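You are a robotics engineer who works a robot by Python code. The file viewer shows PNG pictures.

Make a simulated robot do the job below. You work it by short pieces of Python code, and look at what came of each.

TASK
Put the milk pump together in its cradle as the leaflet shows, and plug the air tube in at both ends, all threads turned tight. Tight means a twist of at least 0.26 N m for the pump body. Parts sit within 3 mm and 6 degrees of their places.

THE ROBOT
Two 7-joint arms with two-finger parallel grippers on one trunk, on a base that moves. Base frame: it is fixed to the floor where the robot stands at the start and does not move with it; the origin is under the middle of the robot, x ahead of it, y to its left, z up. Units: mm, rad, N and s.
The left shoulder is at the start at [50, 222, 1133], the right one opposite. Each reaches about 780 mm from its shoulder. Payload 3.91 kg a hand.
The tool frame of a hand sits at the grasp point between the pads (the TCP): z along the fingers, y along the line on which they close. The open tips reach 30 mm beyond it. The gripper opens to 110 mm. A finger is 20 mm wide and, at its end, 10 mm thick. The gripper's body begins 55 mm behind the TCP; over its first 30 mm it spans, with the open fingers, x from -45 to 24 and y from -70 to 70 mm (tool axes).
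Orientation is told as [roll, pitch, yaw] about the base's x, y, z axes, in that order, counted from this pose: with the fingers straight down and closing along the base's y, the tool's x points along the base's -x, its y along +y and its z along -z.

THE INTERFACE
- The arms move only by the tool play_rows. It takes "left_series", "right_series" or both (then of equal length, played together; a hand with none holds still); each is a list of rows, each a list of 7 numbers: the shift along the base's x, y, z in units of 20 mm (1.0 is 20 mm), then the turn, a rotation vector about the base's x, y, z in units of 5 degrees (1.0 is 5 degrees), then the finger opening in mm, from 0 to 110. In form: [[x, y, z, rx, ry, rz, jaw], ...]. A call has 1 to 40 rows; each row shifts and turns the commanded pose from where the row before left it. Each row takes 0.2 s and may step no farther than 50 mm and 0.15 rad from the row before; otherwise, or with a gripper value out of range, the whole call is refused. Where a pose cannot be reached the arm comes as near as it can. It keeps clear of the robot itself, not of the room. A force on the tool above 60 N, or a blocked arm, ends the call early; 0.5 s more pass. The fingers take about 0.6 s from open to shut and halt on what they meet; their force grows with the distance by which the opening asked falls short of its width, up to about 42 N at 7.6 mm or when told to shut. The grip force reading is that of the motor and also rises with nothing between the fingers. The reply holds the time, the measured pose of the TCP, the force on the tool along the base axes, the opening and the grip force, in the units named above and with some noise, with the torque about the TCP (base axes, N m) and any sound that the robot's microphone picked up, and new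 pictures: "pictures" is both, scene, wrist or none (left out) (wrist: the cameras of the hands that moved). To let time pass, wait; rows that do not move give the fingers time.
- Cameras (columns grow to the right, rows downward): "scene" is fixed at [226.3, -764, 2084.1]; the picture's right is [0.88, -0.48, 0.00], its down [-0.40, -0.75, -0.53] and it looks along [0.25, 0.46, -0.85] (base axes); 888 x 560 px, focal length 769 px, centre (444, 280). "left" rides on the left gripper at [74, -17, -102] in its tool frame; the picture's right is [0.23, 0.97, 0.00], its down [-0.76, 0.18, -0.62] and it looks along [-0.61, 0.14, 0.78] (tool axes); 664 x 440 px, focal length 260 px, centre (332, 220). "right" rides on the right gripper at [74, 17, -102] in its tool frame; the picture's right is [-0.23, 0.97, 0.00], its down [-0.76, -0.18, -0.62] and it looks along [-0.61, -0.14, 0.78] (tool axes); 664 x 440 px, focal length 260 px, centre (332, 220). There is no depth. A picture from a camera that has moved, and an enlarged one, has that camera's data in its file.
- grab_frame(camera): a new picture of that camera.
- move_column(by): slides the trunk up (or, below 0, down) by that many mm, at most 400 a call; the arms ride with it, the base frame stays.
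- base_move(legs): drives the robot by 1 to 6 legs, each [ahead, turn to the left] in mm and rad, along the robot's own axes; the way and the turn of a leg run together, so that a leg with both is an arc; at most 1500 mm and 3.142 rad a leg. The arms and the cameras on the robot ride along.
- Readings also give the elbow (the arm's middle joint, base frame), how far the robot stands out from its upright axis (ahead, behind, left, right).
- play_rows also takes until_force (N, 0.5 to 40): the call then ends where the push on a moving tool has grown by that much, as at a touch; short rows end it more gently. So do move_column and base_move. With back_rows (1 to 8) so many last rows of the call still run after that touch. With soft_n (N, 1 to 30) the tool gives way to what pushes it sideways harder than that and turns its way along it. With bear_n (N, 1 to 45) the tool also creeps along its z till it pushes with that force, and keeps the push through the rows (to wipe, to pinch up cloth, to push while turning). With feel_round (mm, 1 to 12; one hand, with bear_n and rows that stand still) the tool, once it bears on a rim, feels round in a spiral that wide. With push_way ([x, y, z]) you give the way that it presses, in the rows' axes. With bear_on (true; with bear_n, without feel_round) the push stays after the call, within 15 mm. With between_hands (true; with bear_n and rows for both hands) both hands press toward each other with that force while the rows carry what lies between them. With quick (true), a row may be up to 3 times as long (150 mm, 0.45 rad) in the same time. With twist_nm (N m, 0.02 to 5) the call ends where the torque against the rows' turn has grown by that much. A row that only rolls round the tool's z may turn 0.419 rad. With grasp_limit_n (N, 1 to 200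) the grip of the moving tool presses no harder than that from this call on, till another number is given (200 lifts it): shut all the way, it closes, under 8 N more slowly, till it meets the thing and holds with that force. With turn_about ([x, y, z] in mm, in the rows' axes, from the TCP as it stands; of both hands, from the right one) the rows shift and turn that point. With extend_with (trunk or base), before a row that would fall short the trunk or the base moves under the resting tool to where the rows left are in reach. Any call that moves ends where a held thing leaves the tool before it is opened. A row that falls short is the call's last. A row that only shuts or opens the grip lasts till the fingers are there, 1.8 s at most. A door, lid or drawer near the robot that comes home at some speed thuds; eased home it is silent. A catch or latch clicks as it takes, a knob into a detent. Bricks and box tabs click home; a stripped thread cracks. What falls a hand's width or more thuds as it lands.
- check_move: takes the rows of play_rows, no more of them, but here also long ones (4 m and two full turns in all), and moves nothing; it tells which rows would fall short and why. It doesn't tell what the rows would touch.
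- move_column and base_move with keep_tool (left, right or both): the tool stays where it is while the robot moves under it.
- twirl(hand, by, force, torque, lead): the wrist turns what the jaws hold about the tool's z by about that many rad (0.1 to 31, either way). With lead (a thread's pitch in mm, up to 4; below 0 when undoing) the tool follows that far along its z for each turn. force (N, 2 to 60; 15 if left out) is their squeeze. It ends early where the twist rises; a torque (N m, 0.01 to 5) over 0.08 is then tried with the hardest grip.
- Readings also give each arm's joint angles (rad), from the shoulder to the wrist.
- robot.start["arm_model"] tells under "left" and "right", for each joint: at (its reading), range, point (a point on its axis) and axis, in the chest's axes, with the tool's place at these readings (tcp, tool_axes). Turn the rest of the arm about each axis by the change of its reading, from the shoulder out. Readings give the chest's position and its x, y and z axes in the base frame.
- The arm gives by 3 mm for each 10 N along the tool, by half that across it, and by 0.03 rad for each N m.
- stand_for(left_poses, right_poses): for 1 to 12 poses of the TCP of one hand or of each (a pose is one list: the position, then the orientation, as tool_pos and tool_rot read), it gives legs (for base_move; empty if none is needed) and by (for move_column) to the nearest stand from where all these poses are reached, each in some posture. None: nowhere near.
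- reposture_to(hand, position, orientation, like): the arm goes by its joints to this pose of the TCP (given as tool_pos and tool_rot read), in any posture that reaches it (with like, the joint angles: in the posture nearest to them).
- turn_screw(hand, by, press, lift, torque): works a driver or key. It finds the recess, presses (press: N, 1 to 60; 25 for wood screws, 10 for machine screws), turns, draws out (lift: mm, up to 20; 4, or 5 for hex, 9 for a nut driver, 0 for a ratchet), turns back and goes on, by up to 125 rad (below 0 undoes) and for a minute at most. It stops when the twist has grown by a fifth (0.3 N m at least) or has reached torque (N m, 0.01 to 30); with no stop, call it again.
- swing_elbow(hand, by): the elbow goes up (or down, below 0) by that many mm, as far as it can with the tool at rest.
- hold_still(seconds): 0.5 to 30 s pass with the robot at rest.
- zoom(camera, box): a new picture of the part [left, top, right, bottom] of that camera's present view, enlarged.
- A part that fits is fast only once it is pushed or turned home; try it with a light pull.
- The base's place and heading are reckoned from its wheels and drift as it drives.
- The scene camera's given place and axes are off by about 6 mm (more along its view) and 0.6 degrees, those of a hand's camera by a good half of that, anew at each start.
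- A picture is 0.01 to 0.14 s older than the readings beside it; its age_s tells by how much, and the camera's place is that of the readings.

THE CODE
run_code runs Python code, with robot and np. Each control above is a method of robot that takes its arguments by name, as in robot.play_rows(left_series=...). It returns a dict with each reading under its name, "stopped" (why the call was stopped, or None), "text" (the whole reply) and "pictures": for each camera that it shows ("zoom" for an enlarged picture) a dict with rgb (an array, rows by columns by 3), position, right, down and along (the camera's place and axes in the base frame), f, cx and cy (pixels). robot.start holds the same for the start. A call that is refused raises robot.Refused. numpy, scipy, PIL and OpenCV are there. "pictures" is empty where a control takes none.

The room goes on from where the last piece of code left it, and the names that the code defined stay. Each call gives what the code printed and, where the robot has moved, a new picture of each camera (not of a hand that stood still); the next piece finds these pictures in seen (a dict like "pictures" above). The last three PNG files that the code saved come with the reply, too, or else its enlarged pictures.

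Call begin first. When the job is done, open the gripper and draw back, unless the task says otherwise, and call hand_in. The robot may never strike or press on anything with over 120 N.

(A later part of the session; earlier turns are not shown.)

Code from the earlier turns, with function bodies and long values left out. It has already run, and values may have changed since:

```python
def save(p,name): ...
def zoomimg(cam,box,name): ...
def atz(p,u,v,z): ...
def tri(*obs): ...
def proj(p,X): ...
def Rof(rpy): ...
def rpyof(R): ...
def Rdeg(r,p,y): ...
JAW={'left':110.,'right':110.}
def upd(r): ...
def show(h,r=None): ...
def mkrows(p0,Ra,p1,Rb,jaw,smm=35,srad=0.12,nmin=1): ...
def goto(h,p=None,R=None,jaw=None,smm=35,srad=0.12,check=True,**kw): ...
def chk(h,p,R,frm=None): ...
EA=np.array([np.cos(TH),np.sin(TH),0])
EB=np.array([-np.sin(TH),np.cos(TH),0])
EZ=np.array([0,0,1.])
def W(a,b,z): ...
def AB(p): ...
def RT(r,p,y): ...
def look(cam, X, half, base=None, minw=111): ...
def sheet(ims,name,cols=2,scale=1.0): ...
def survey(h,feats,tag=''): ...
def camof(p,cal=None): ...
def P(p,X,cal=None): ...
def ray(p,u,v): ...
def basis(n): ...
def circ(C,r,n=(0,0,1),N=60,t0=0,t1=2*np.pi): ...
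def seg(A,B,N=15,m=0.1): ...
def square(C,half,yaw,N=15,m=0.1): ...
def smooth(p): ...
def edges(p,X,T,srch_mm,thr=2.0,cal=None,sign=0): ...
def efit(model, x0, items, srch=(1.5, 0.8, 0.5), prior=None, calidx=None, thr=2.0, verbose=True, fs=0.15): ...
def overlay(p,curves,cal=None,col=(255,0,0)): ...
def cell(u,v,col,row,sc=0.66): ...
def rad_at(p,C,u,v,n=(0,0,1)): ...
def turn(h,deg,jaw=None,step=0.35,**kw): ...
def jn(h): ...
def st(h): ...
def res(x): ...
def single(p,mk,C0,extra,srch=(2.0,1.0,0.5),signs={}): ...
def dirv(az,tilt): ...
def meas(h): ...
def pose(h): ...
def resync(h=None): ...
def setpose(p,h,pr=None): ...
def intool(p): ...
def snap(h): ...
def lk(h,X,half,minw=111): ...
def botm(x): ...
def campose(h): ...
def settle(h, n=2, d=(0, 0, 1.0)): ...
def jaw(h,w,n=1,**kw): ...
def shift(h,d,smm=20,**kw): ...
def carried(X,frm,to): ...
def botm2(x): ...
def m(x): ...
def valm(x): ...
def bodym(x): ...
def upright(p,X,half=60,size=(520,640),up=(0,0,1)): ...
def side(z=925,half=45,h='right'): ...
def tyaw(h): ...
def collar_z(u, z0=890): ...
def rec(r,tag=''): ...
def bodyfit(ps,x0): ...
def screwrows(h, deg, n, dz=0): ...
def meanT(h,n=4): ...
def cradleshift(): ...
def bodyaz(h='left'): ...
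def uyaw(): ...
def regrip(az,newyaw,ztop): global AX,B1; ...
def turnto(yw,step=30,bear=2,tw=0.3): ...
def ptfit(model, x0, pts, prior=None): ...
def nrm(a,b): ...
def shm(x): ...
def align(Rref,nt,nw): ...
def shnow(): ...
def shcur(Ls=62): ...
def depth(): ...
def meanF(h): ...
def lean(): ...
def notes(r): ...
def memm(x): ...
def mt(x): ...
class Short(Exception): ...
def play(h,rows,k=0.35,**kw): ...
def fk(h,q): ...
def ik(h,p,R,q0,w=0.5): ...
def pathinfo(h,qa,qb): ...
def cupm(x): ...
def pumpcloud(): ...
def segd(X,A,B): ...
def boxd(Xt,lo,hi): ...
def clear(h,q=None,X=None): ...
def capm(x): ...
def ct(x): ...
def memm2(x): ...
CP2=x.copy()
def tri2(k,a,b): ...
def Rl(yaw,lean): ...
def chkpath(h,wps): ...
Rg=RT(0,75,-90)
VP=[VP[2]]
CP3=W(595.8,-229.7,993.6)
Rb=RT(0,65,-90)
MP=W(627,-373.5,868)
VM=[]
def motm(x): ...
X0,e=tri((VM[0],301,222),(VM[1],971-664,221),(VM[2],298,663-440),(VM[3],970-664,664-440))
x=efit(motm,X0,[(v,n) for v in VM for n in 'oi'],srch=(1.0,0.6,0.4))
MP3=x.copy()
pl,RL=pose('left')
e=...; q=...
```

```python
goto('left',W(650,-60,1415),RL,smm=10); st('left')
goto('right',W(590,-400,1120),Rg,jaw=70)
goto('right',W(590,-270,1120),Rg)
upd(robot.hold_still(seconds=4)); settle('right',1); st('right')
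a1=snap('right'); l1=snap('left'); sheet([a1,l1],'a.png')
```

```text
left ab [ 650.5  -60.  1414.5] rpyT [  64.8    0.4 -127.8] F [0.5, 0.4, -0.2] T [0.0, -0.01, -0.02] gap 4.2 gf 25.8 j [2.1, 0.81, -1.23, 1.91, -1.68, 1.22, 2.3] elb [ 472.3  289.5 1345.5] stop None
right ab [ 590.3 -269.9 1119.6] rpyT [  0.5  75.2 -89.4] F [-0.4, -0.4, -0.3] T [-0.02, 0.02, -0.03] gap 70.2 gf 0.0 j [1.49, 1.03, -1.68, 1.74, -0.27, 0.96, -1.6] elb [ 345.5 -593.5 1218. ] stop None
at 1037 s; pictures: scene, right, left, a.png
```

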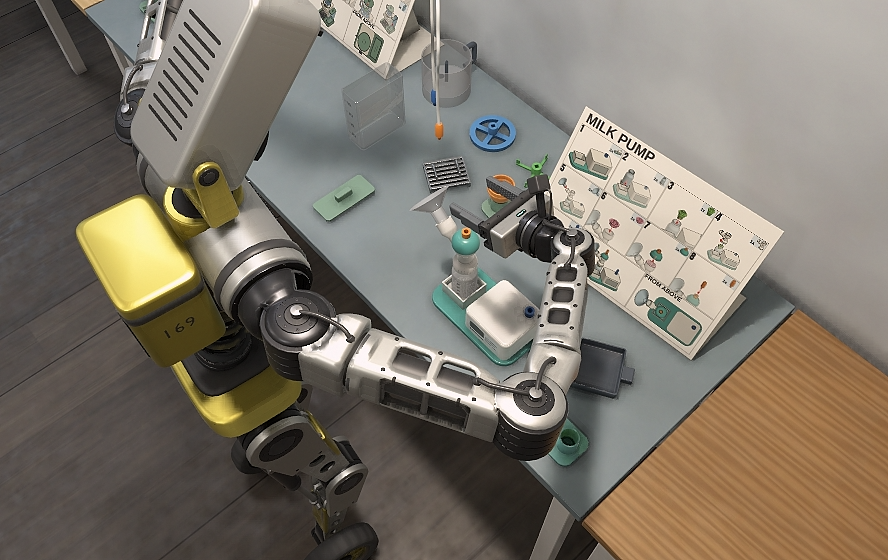

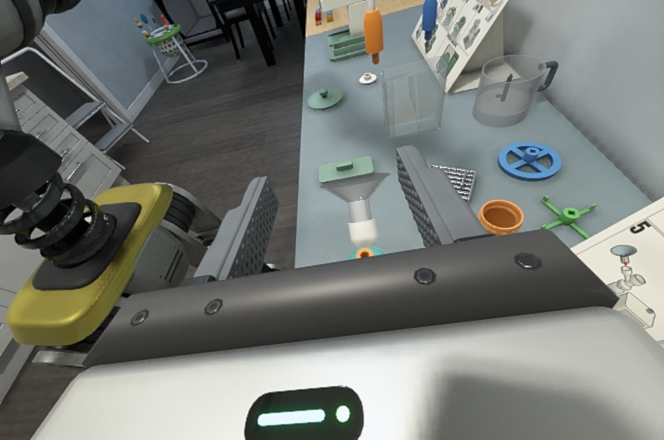

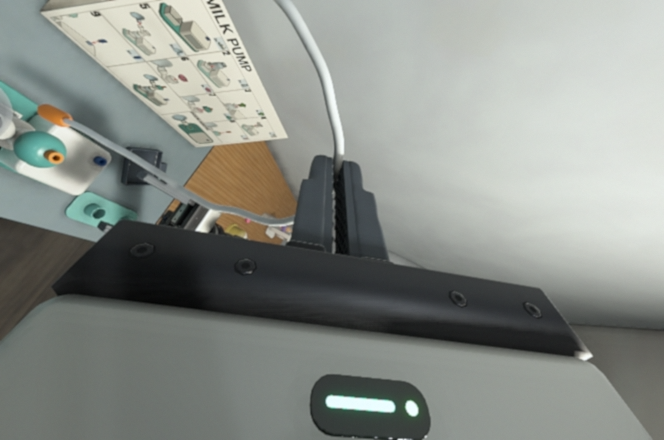

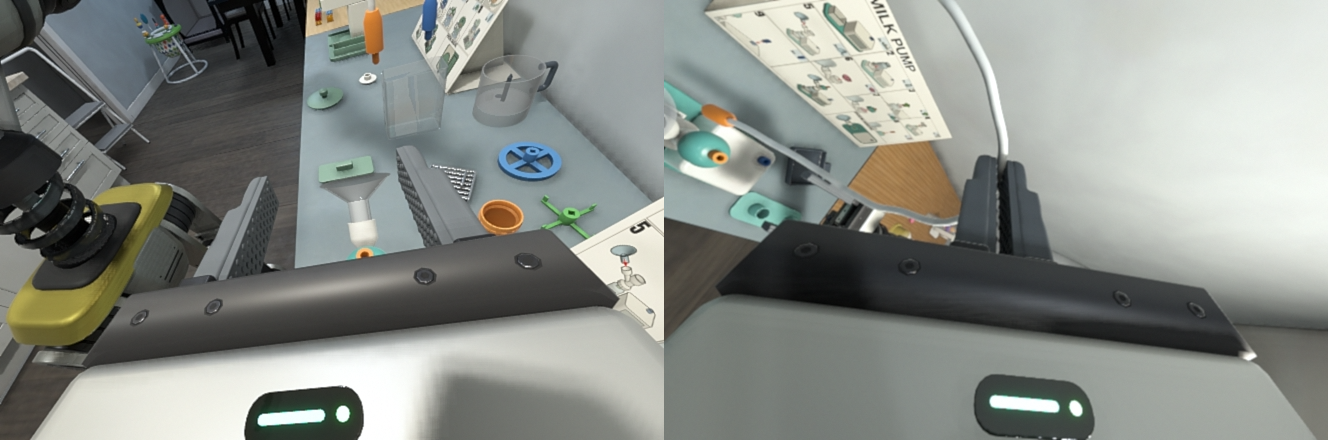

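```python
XO,e=tri((a1,374,33),(l1,55,115)); print(AB(XO),e)
z1=lk('right',XO,35); zl=lk('left',XO,35)
upd(robot.hold_still(seconds=0.5)); z1b=lk('right',XO,35)
sheet([z1,zl,z1b],'a.png')
```

```text
[ 634.6 -117.3 1134.1] [0.0, 0.0]
at 1038 s; pictures: scene, a.png
```

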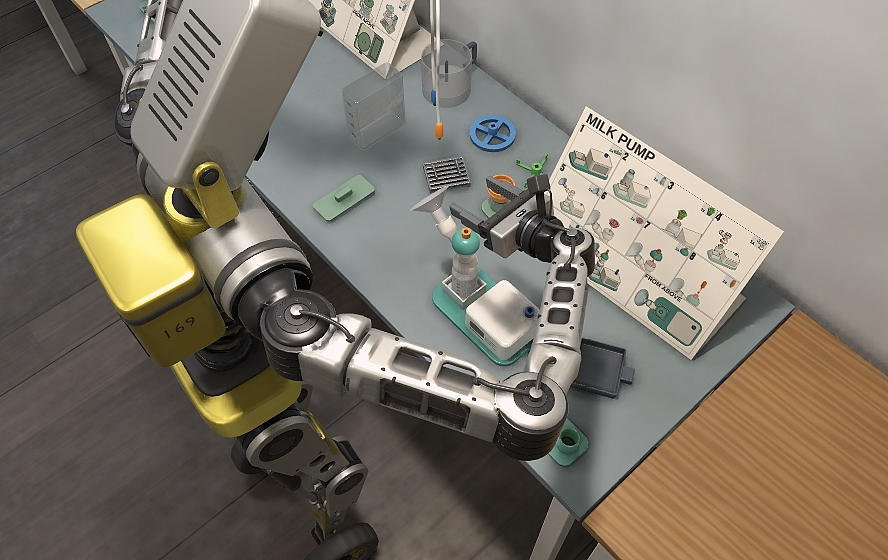

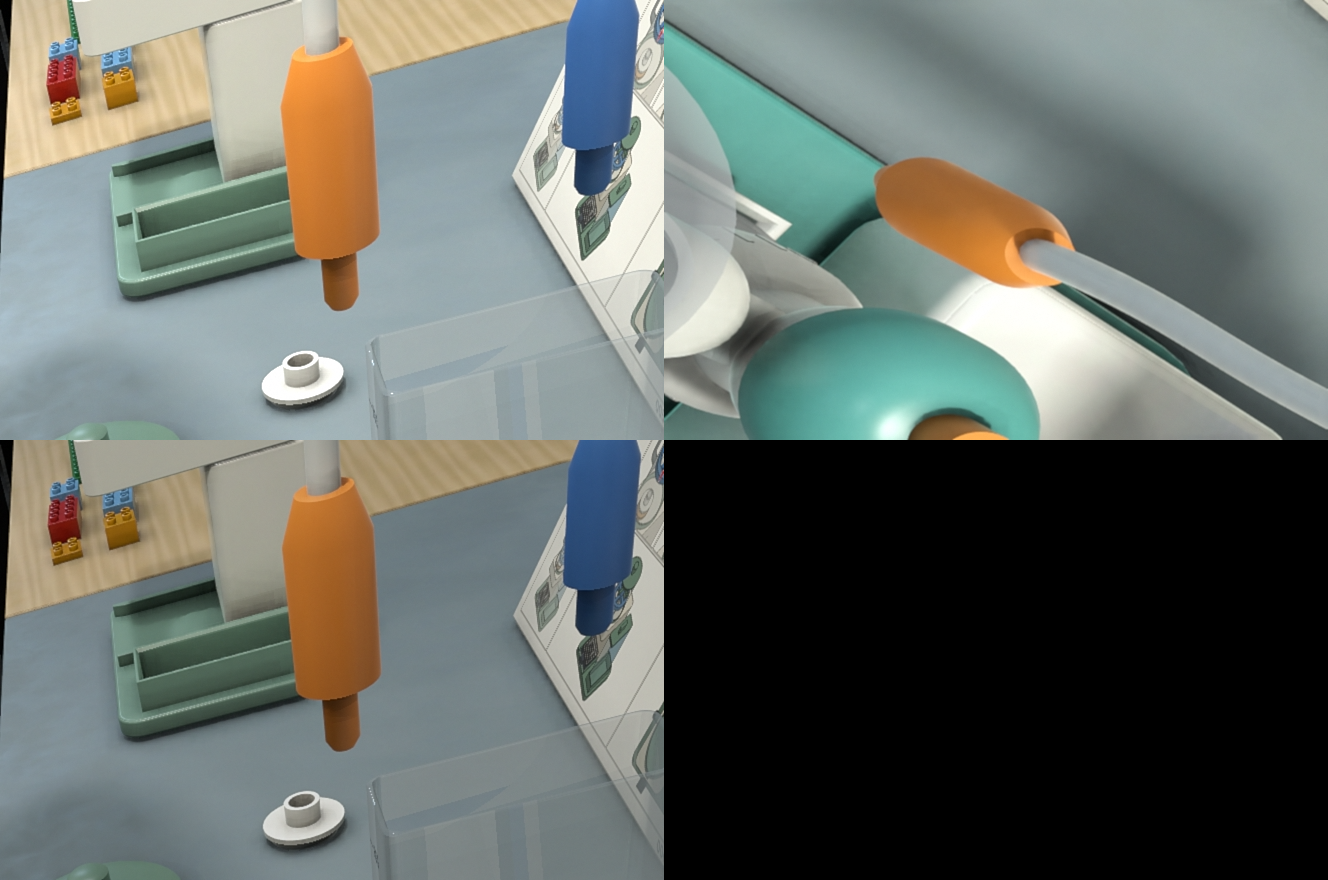

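```python
VO=[]
for p,R in [(W(575,-185,1155),RT(0,75,-105)),(W(690,-185,1155),RT(0,75,-80)),(W(634,-185,1150),Rg)]:
    goto('right',p,R,smm=25); settle('right',2); VO.append(lk('right',XO,30))
st('right')
def plugm(x,rp=3.0,views=None):
    B=x[:3]; n=EZ+x[3]*EA+x[4]*EB; n/=np.linalg.norm(n)
    return B,n
def sil(p,B,n,r,z0,z1,N=20):
    o,_=camof(p); d=B+n*(z0+z1)/2-o; d-=n*(d@n); D=np.linalg.norm(d); d/=D; s=np.cross(n,d); out=[]
    for sg in(1,-1):
        off=r*(sg*s*np.sqrt(1-(r/D)**2)-d*r/D); out.append(seg(B+n*z0+off,B+n*z1+off,N,0.05))
    return np.vstack([out[0][0],out[1][0]]),np.vstack([out[0][1],out[1][1]])
def arc(p,C,n,r,near=True,w=1.2,N=24):
    o,_=camof(p); d=C-o; d-=n*(d@n); d/=np.linalg.norm(d); s=np.cross(n,d); t=np.linspace(-w,w,N)[:,None]; sg=-1 if near else 1
    return C+r*(sg*d*np.cos(t)+s*np.sin(t)), -sg*d*np.sin(t)+s*np.cos(t)
sheet(VO+[zl],'a.png')
```

```text
right ab [ 634.2 -185.5 1149.6] rpyT [  0.5  75.2 -89.6] F [0.6, -0.5, -0.7] T [-0.02, -0.01, -0.01] gap 70.2 gf 0.0 j [1.49, 0.76, -1.58, 1.63, -0.36, 0.84, -1.42] elb [ 407.1 -547.2 1215.9] stop None
at 1046 s; pictures: scene, right, a.png
```

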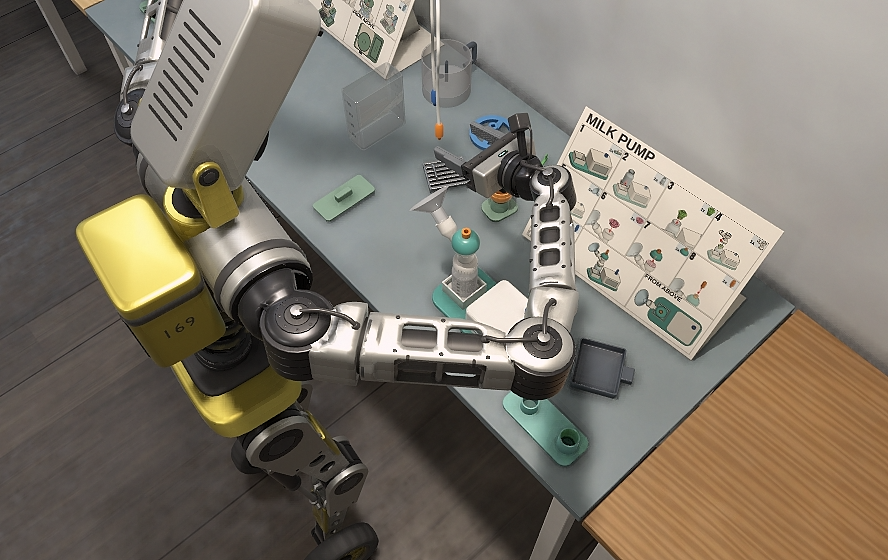

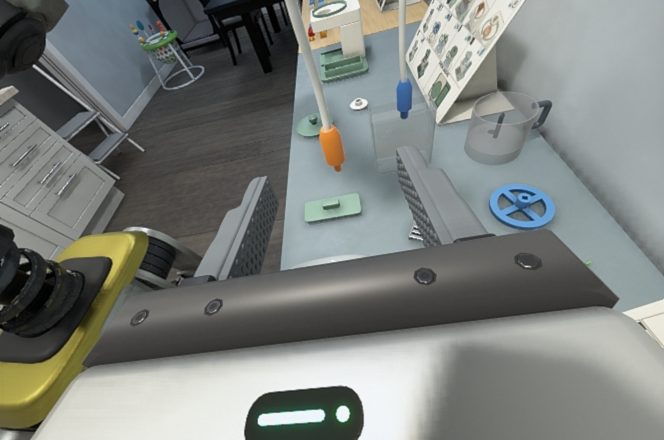

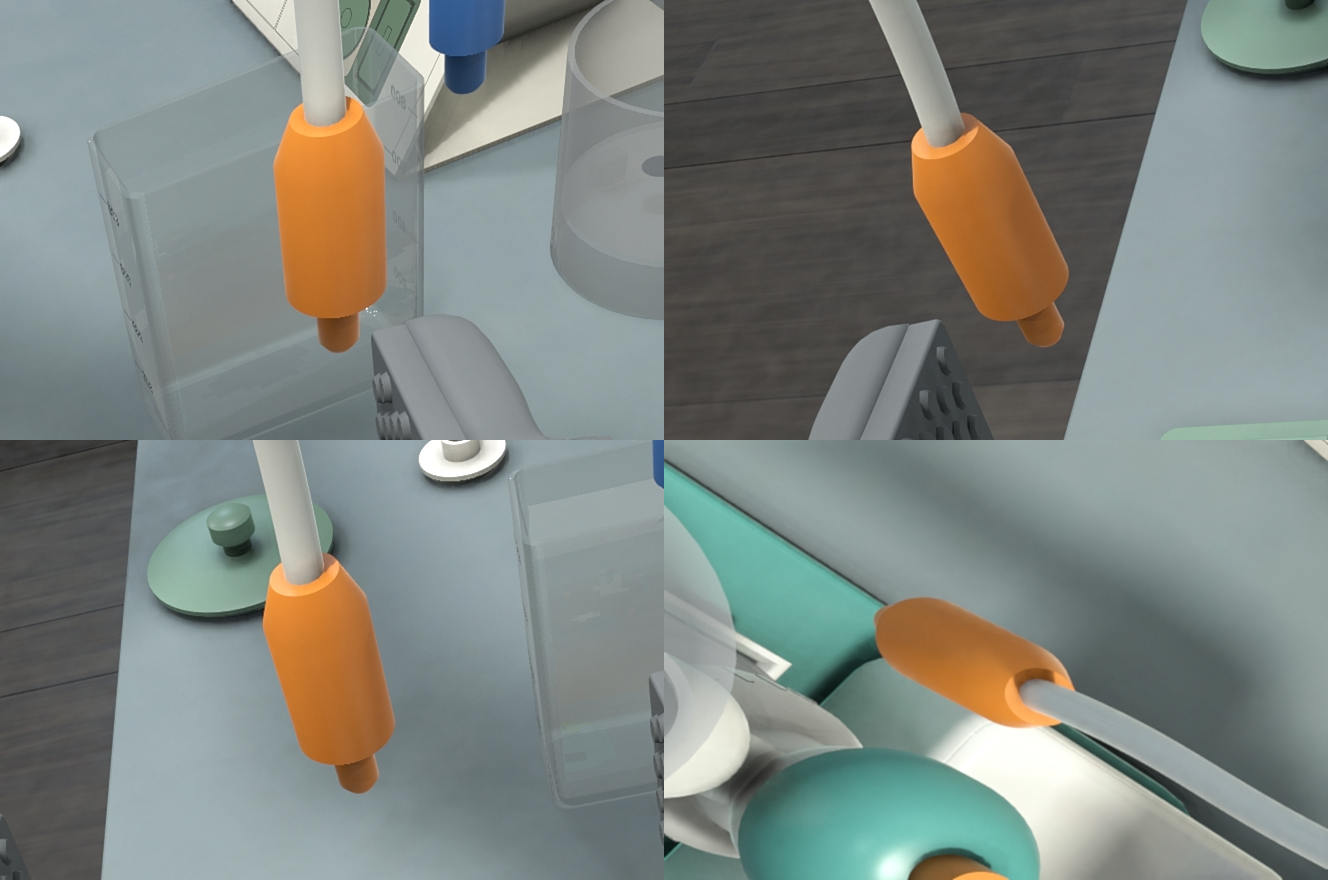

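```python
T_,e1=tri((VO[0],326,116),(VO[1],945-664,137),(VO[2],304,575-440),(z1,322,50)); print(AB(T_),e1)
P_,e2=tri((VO[0],338,343),(VO[1],1046-664,336),(VO[2],359,784-440),(z1,341,304)); print(AB(P_),e2)
n0=(T_-P_); print(np.linalg.norm(n0)); n0/=np.linalg.norm(n0); print(AB(n0))
def mkplug(views,rp):
    def m(x):
        B,n=plugm(x); r,L,Lp=x[5],x[6],x[7]; M={}
        for i,p in enumerate(views):
            M[f's{i}']=sil(p,B,n,r,1,L-9); M[f'p{i}']=sil(p,B,n,rp,-Lp+2.5,-6,6)
            M[f'b{i}']=arc(p,B,n,r); M[f't{i}']=arc(p,B+n*L,n,x[8]); M[f'e{i}']=arc(p,B-n*Lp,n,rp-0.8,w=0.9,N=10)
        return M
    return m
vs=VO+[z1]; m=mkplug(vs,2.6)
B0=P_+n0*11; x0=np.r_[B0,AB(n0)[0],AB(n0)[1],7,np.linalg.norm(T_-B0),11,4.6]
x=efit(m,x0,[(p,f'{k}{i}') for i,p in enumerate(vs) for k in 'sbte'],srch=(1.5,0.8,0.5)); XP=x.copy()
B,n=plugm(x); print(AB(B),AB(n).round(3),x[5:])
M=m(x); sheet([overlay(p,[M[f'{k}{i}'] for k in 'spbte']) for i,p in enumerate(vs)],'a.png')
```

```text
[ 634.3 -118.3 1149. ] [0.8, 0.1, 0.4, 0.3]
[ 634.2 -118.2 1112.9] [0.6, 0.0, 0.5, 0.2]
36.12653620192018
[ 0. -0.  1.]
efit n/med mm [(40, 0.05), (14, 0.38), (10, 0.55), (3, 0.57), (40, 0.07), (24, 0.11), (24, 0.16), (10, 0.02), (40, 0.07), (24, 0.14), (20, 0.25), (10, 0.23), (40, 0.03), (24, 0.03), (22, 0.23), (10, 0.09)]
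[ 634.3 -118.1 1122.9] [ 0. -0.  1.] [ 6.9 26.8 10.7  4.9]
at 1046 s; pictures: a.png
```

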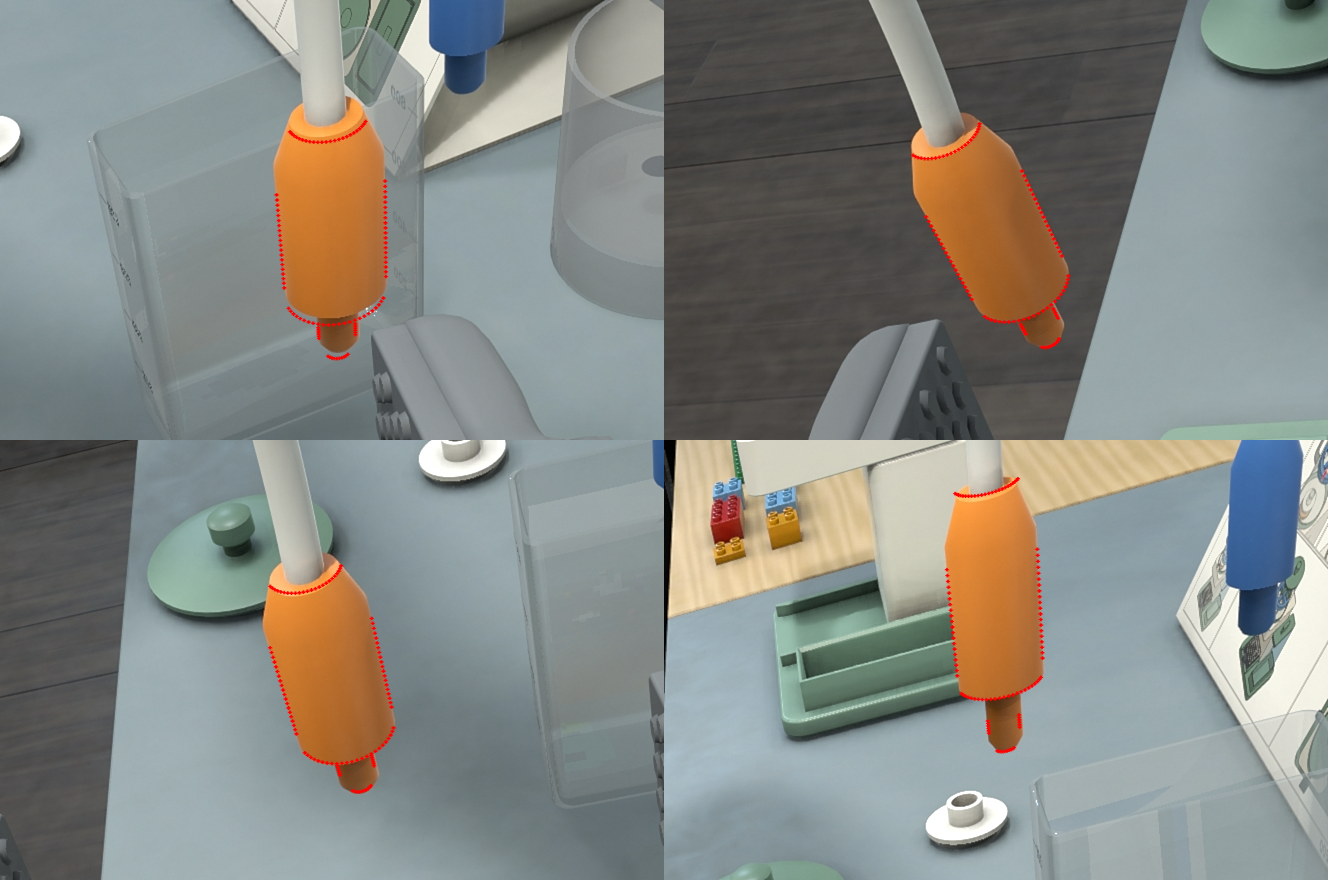

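```python
print(np.degrees(XP[3:5]).round(2))
BO=B+np.array([0,0,0.3]); G=BO+14*EZ-17*Rg[:,2]
goto('right',G-45*Rg[:,2],Rg,jaw=40,smm=15)
goto('right',G,Rg,smm=10); settle('right',2); goto('right',G,Rg); st('right')
v=lk('right',BO+10*EZ,30); vl=lk('left',BO+10*EZ,40)
m1=mkplug([v],2.6); M=m1(XP); sheet([overlay(v,[M[f'{k}0'] for k in 'spbte']),vl],'a.png')
```

```text
[ 0.2 -0.8]
right ab [ 634.3 -134.7 1141.8] rpyT [ -0.3  75.  -90.2] F [-0.9, -0.1, 0.0] T [0.0, -0.04, -0.06] gap 40.0 gf 0.1 j [1.48, 0.64, -1.59, 1.63, -0.4, 0.73, -1.37] elb [ 432.1 -522.1 1213. ] stop None
at 1050 s; pictures: scene, right, a.png
```

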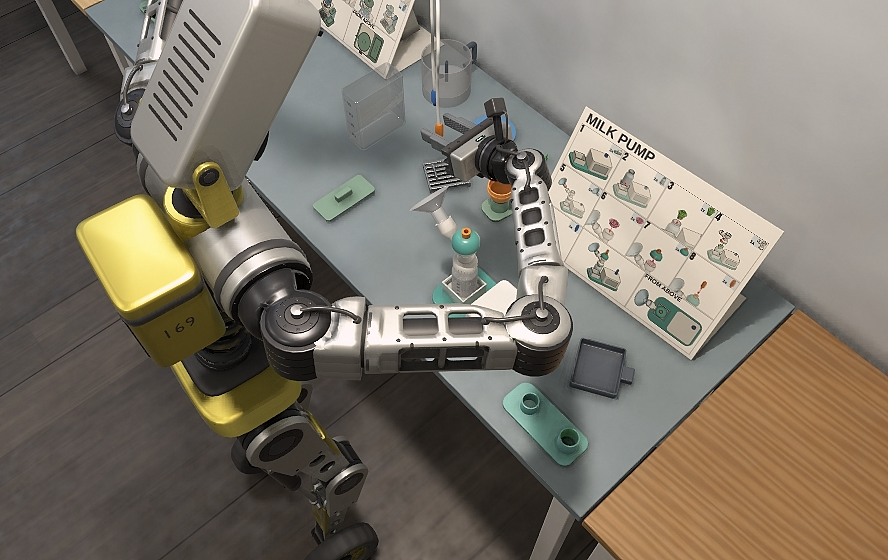

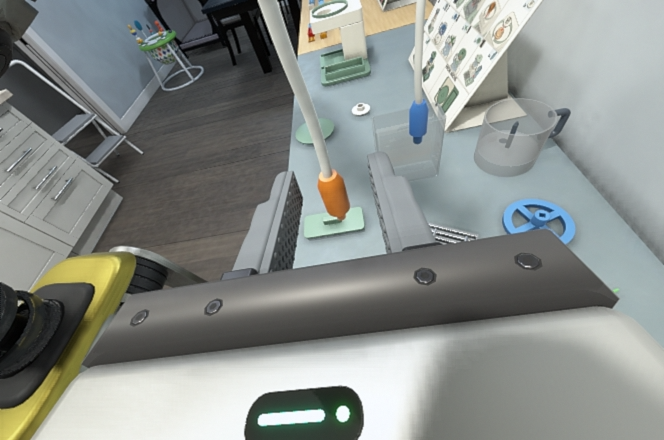

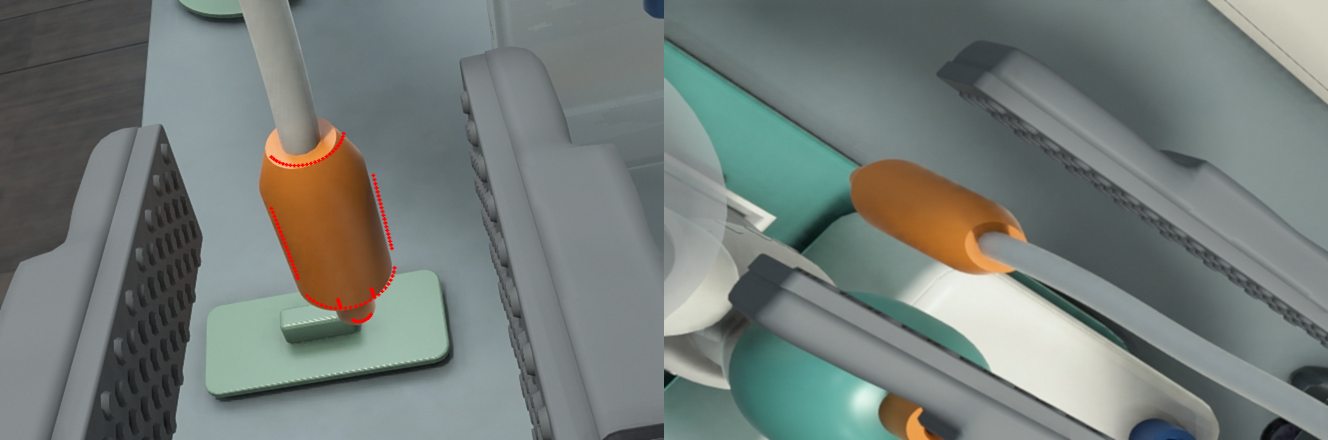

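```python
jaw('right',24,1); jaw('right',18,1); jaw('right',0,8,grasp_limit_n=40); st('right'); st('left')
v2=lk('right',BO+10*EZ,30); vl2=lk('left',BO+10*EZ,40)
m1=mkplug([v2],2.6); M=m1(XP); sheet([overlay(v2,[M[f'{k}0'] for k in 'spbte']),vl2,v2],'a.png')
```

```text
right ab [ 634.3 -134.7 1141.8] rpyT [ -0.3  75.  -90.2] F [-0.3, -0.3, 0.2] T [0.02, -0.01, 0.0] gap 12.8 gf 42.0 j [1.48, 0.64, -1.59, 1.63, -0.4, 0.72, -1.38] elb [ 432.7 -524.6 1211.2] stop None
left ab [ 650.5  -60.  1414.5] rpyT [  64.8    0.4 -127.8] F [-0.8, 0.1, -0.4] T [0.01, 0.0, -0.01] gap 4.2 gf 26.0 j [2.09, 0.82, -1.24, 1.92, -1.69, 1.21, 2.31] elb [ 471.2  288.6 1349.1] stop None
at 1054 s; pictures: scene, right, a.png
```

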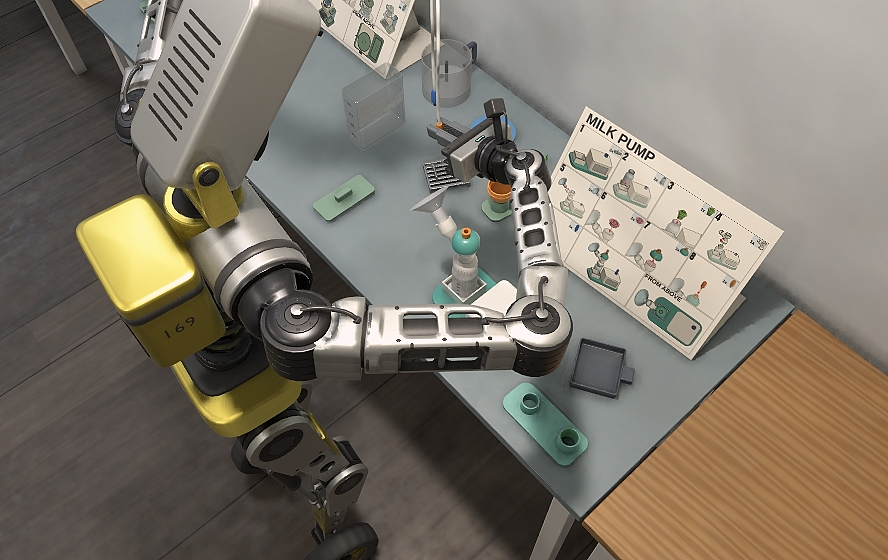

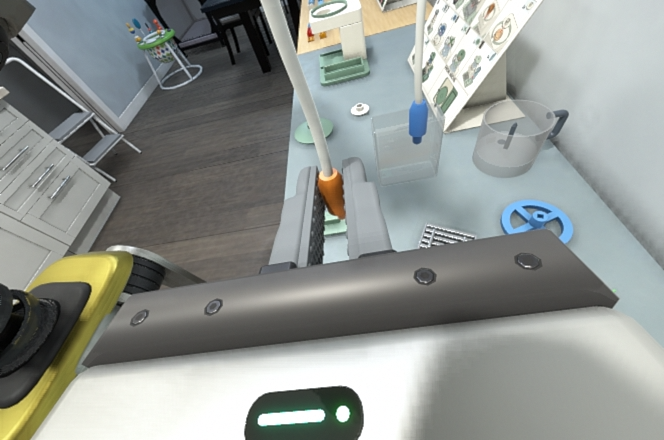

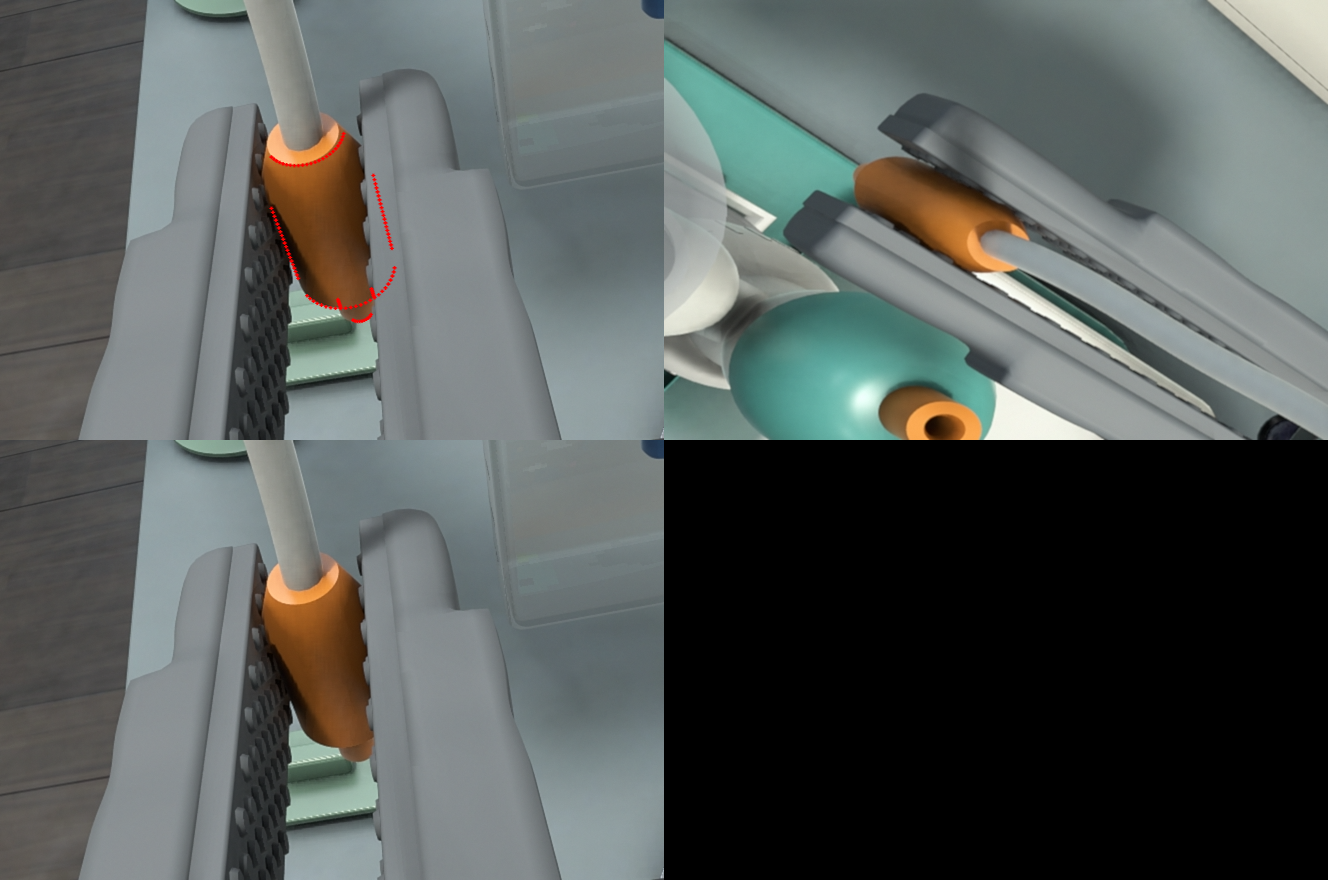

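```python
pr,Rr=pose('right'); Bt=Rr.T@(B-pr); nt=Rr.T@n; print(Bt,nt)
def both(pl,pr,Rl_=None,Rr_=None,smm=15,**kw):
    (p0,R0l),(p1,R1r)=pose('left'),pose('right')
    Rl_=R0l if Rl_ is None else Rl_; Rr_=R1r if Rr_ is None else Rr_
    a=mkrows(p0,R0l,pl,Rl_,JAW['left'],smm,0.08); b=mkrows(p1,R1r,pr,Rr_,JAW['right'],smm,0.08); N=max(len(a),len(b)); assert N<=40
    a=mkrows(p0,R0l,pl,Rl_,JAW['left'],smm,0.08,N); b=mkrows(p1,R1r,pr,Rr_,JAW['right'],smm,0.08,N)
    r=upd(robot.play_rows(left_series=a,right_series=b,**kw)); resync()
    if r['stopped']: print('STOPPED',r['stopped'])
    for h,t in(('left',pl),('right',pr)):
        if np.linalg.norm(pose(h)[0]-t)>6: st(h); raise Short(h+str(notes(r)))
    return r
goto('left',W(650,-60,1390),RL,smm=10)
def tcp_for(Bw,R,Bt): return Bw-R@Bt
both(W(640,-165,1385),tcp_for(CP3+130*EZ,Rg,Bt),RL,Rg)
both(W(640,-165,1280),tcp_for(CP3+26*EZ,Rg,Bt),RL,Rg)
settle('right',2); st('left'); st('right')
v=lk('right',CP3+10*EZ,30); vl=lk('left',CP3+10*EZ,40)
pr,Rr=pose('right'); Bw=pr+Rr@Bt; nw=Rr@nt; print(AB(Bw),np.degrees(AB(nw)[:2]))
cur=[circ(CP3,8),circ(CP3,4.4),circ(Bw,7,nw),circ(Bw-11*nw,1.8,nw),circ(Bw+27*nw,4.8,nw)]
sheet([overlay(v,cur),overlay(vl,cur),v,vl],'a.png')
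```

```text
[-14.    0.   20.9] [ 1.   0.  -0.3]
left ab [ 638.9 -165.9 1279.3] rpyT [  64.9    0.3 -127.8] F [0.1, -0.2, -1.1] T [-0.02, 0.01, -0.02] gap 4.2 gf 25.7 j [1.88, 0.57, -1.42, 2.12, -2.2, 1.18, 2.77] elb [ 527.1  223.7 1312.9] stop None
right ab [ 596.8 -246.8 1038.2] rpyT [  0.9  74.9 -89. ] F [-0.3, -0.2, -0.1] T [0.01, 0.0, 0.0] gap 12.8 gf 42.6 j [1.19, 0.92, -1.52, 1.64, -0.41, 0.92, -1.67] elb [ 356.3 -576.1 1156.4] stop None
[ 596.8 -230.2 1019.2] [-0.1 -0.8]
at 1060 s; pictures: scene, right, left, a.png
```

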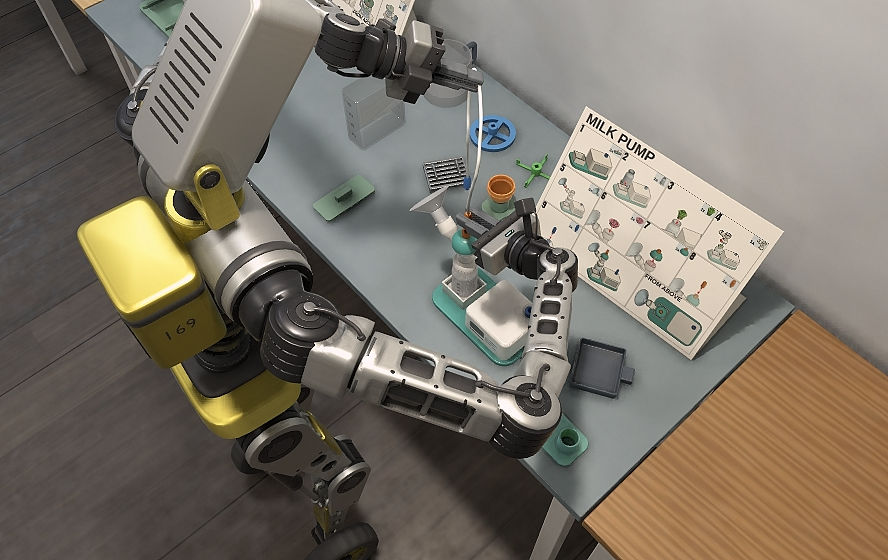

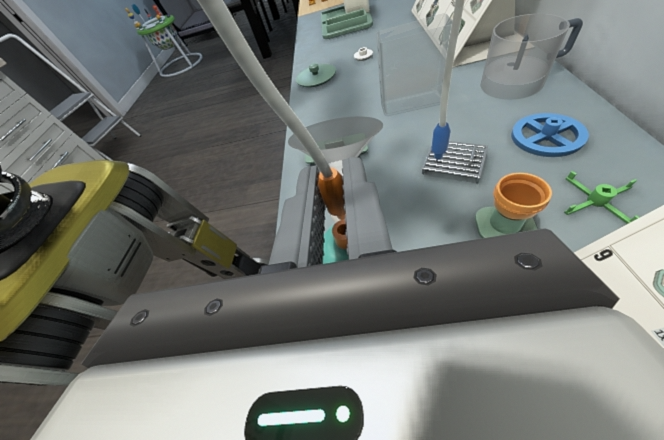

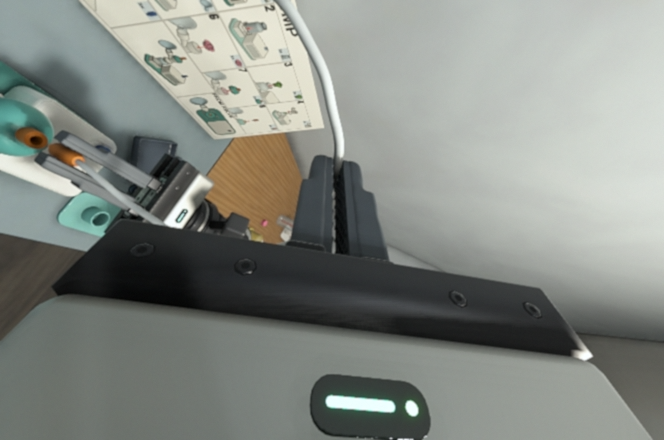

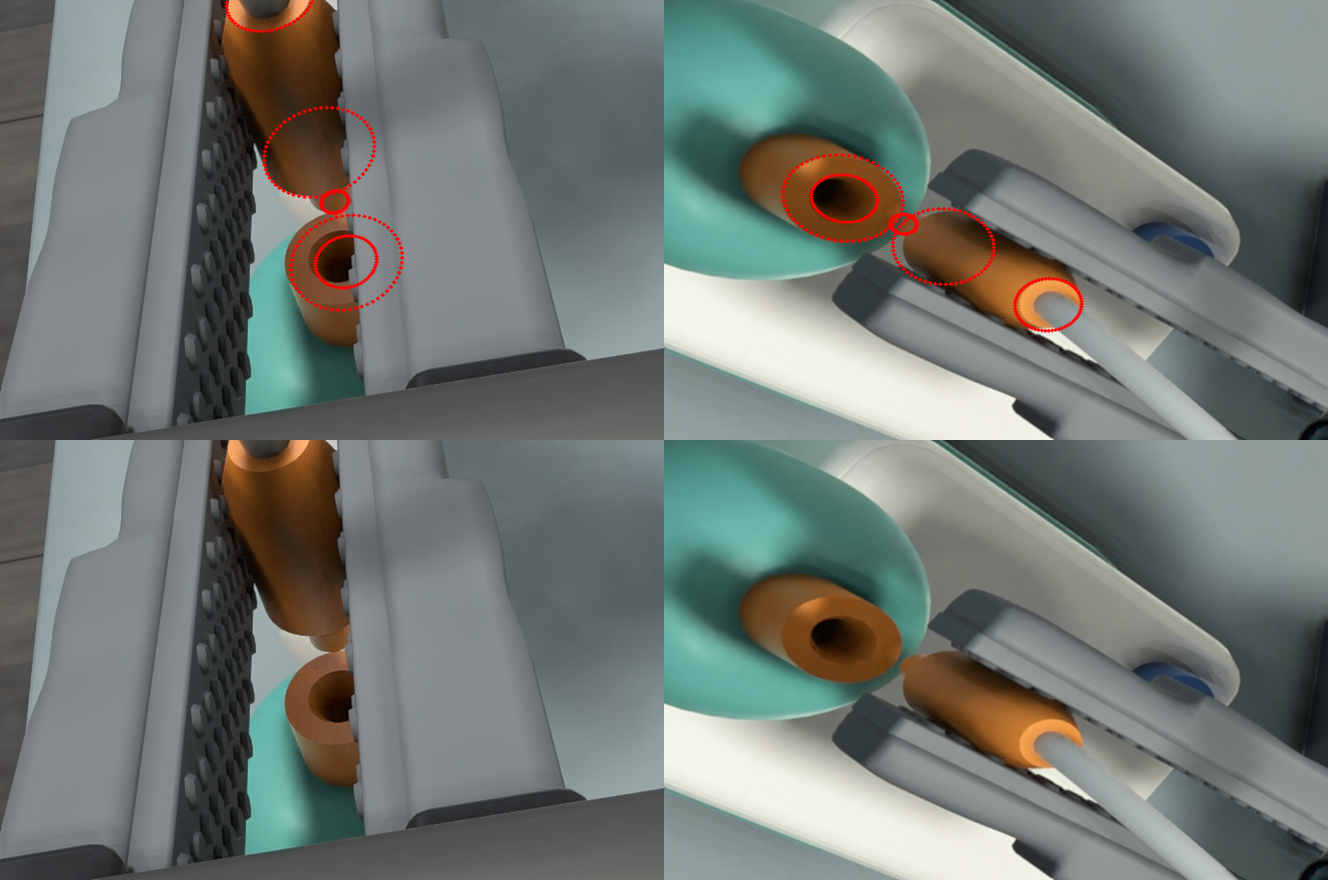

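```python
goto('left',W(640,-168,1262),RL,smm=10)
goto('right',tcp_for(W(595.6,-228.9,993.6+13),Rg,Bt),Rg,smm=6); settle('right',2)
v=lk('right',CP3+10*EZ,30); vl=lk('left',CP3+10*EZ,40)
pr,Rr=pose('right'); Bw=pr+Rr@Bt; nw=Rr@nt; print(AB(Bw),np.degrees(AB(nw)[:2]), meanF('right'))
cur=[circ(CP3,8),circ(CP3,4.4),circ(Bw,7,nw),circ(Bw-11*nw,1.8,nw),circ(Bw+27*nw,4.8,nw)]
sheet([overlay(v,cur),overlay(vl,cur),v,vl],'a.png')
```

```text
[ 595.6 -228.8 1005.9] [ 0.3 -1.2] [-0.2  0.2 -0.2]
at 1063 s; pictures: scene, right, left, a.png
```

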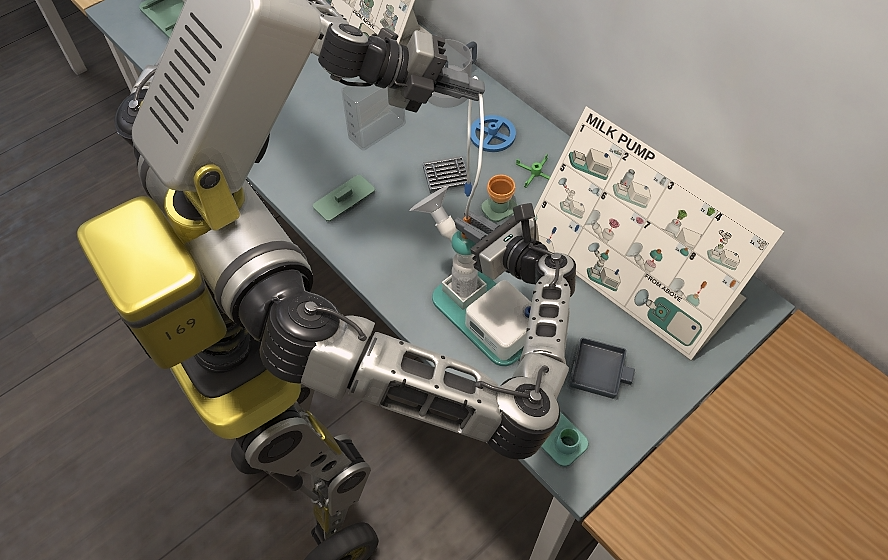

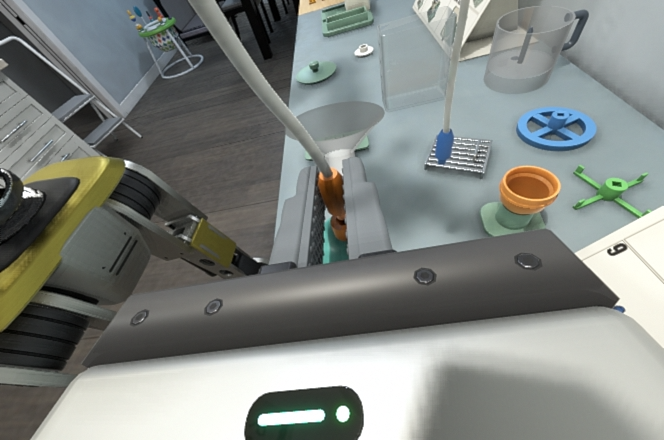

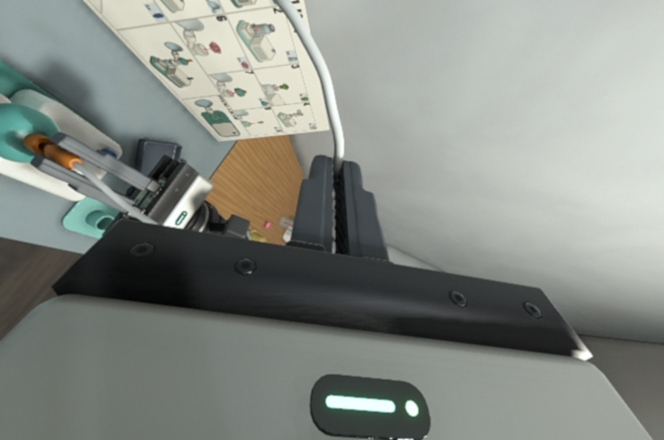

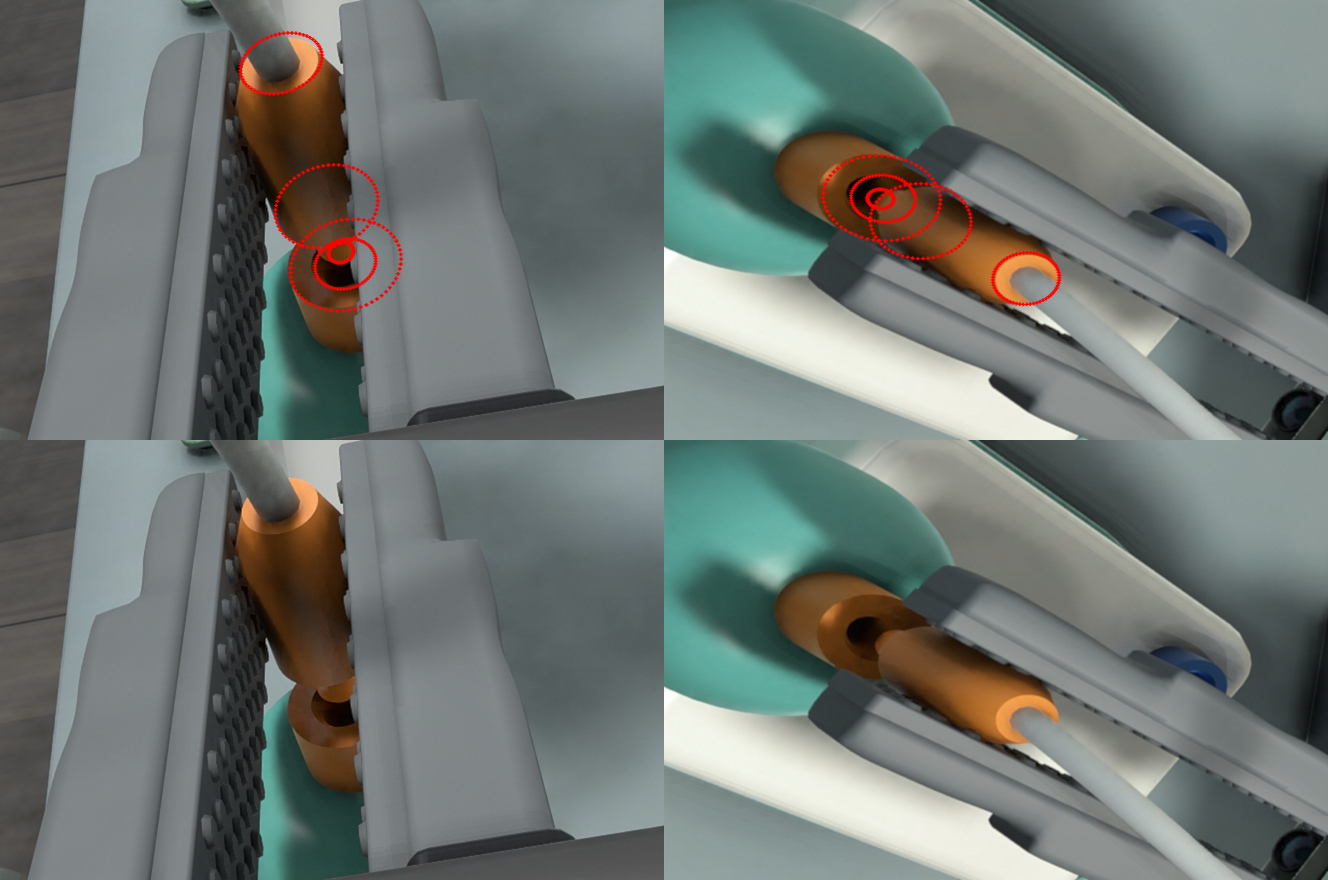

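```python
def press(h,Bt,nmax,step=1.5,fmax=14,ref=None):
    for i in range(nmax):
        r=play(h,[[0,0,-step/20,0,0,0,JAW[h]]])
        r2=upd(robot.hold_still(seconds=0.5)); F=np.array(r2[h+'_mean force'])
        p,R=meas(h); heard=[l for l in (r['text']+'\n'+r2['text']).split('\n') if 'heard' in l]
        print(i,(AB(p+R@Bt)-AB(ref)).round(1),'F',AB(F).round(1),'gap',r2[h+'_finger_gap'],heard)
        if heard or F[2]>fmax or np.linalg.norm(F[:2])>5: break
press('right',Bt,12,1.5,12,CP3)
v=lk('right',CP3+10*EZ,30); vl=lk('left',CP3+10*EZ,40); sheet([v,vl],'a.png')
```

```text
0 [ 0.6  0.4 11.1] F [-0.3  0.   0.2] gap 12.8 []
1 [-0.2 -0.1 10.4] F [ 0.  -0.4  0.1] gap 12.8 []
2 [0.2 1.  8.9] F [-0.3  0.1  0.6] gap 12.8 []
3 [0.6 1.5 6.3] F [0.6 0.3 2.1] gap 12.8 []
4 [-0.5  2.1  5.5] F [0.1 0.1 2.9] gap 12.8 []
5 [0.6 0.9 4.2] F [-0.3  0.2  3.8] gap 12.8 []
6 [-0.2  0.2  4.3] F [-0.5  0.2  5.4] gap 12.8 []
7 [-0.2  1.4  2.8] F [-0.6 -0.4  6.8] gap 12.8 []
8 [0.1 2.8 1.4] F [ 0.3 -0.3  6.1] gap 12.8 []
['heard: snap']
9 [-0.3  2.1  0.2] F [-0.1 -0.8  5.1] gap 12.8 ['heard: snap']
at 1073 s; pictures: scene, right, a.png
```

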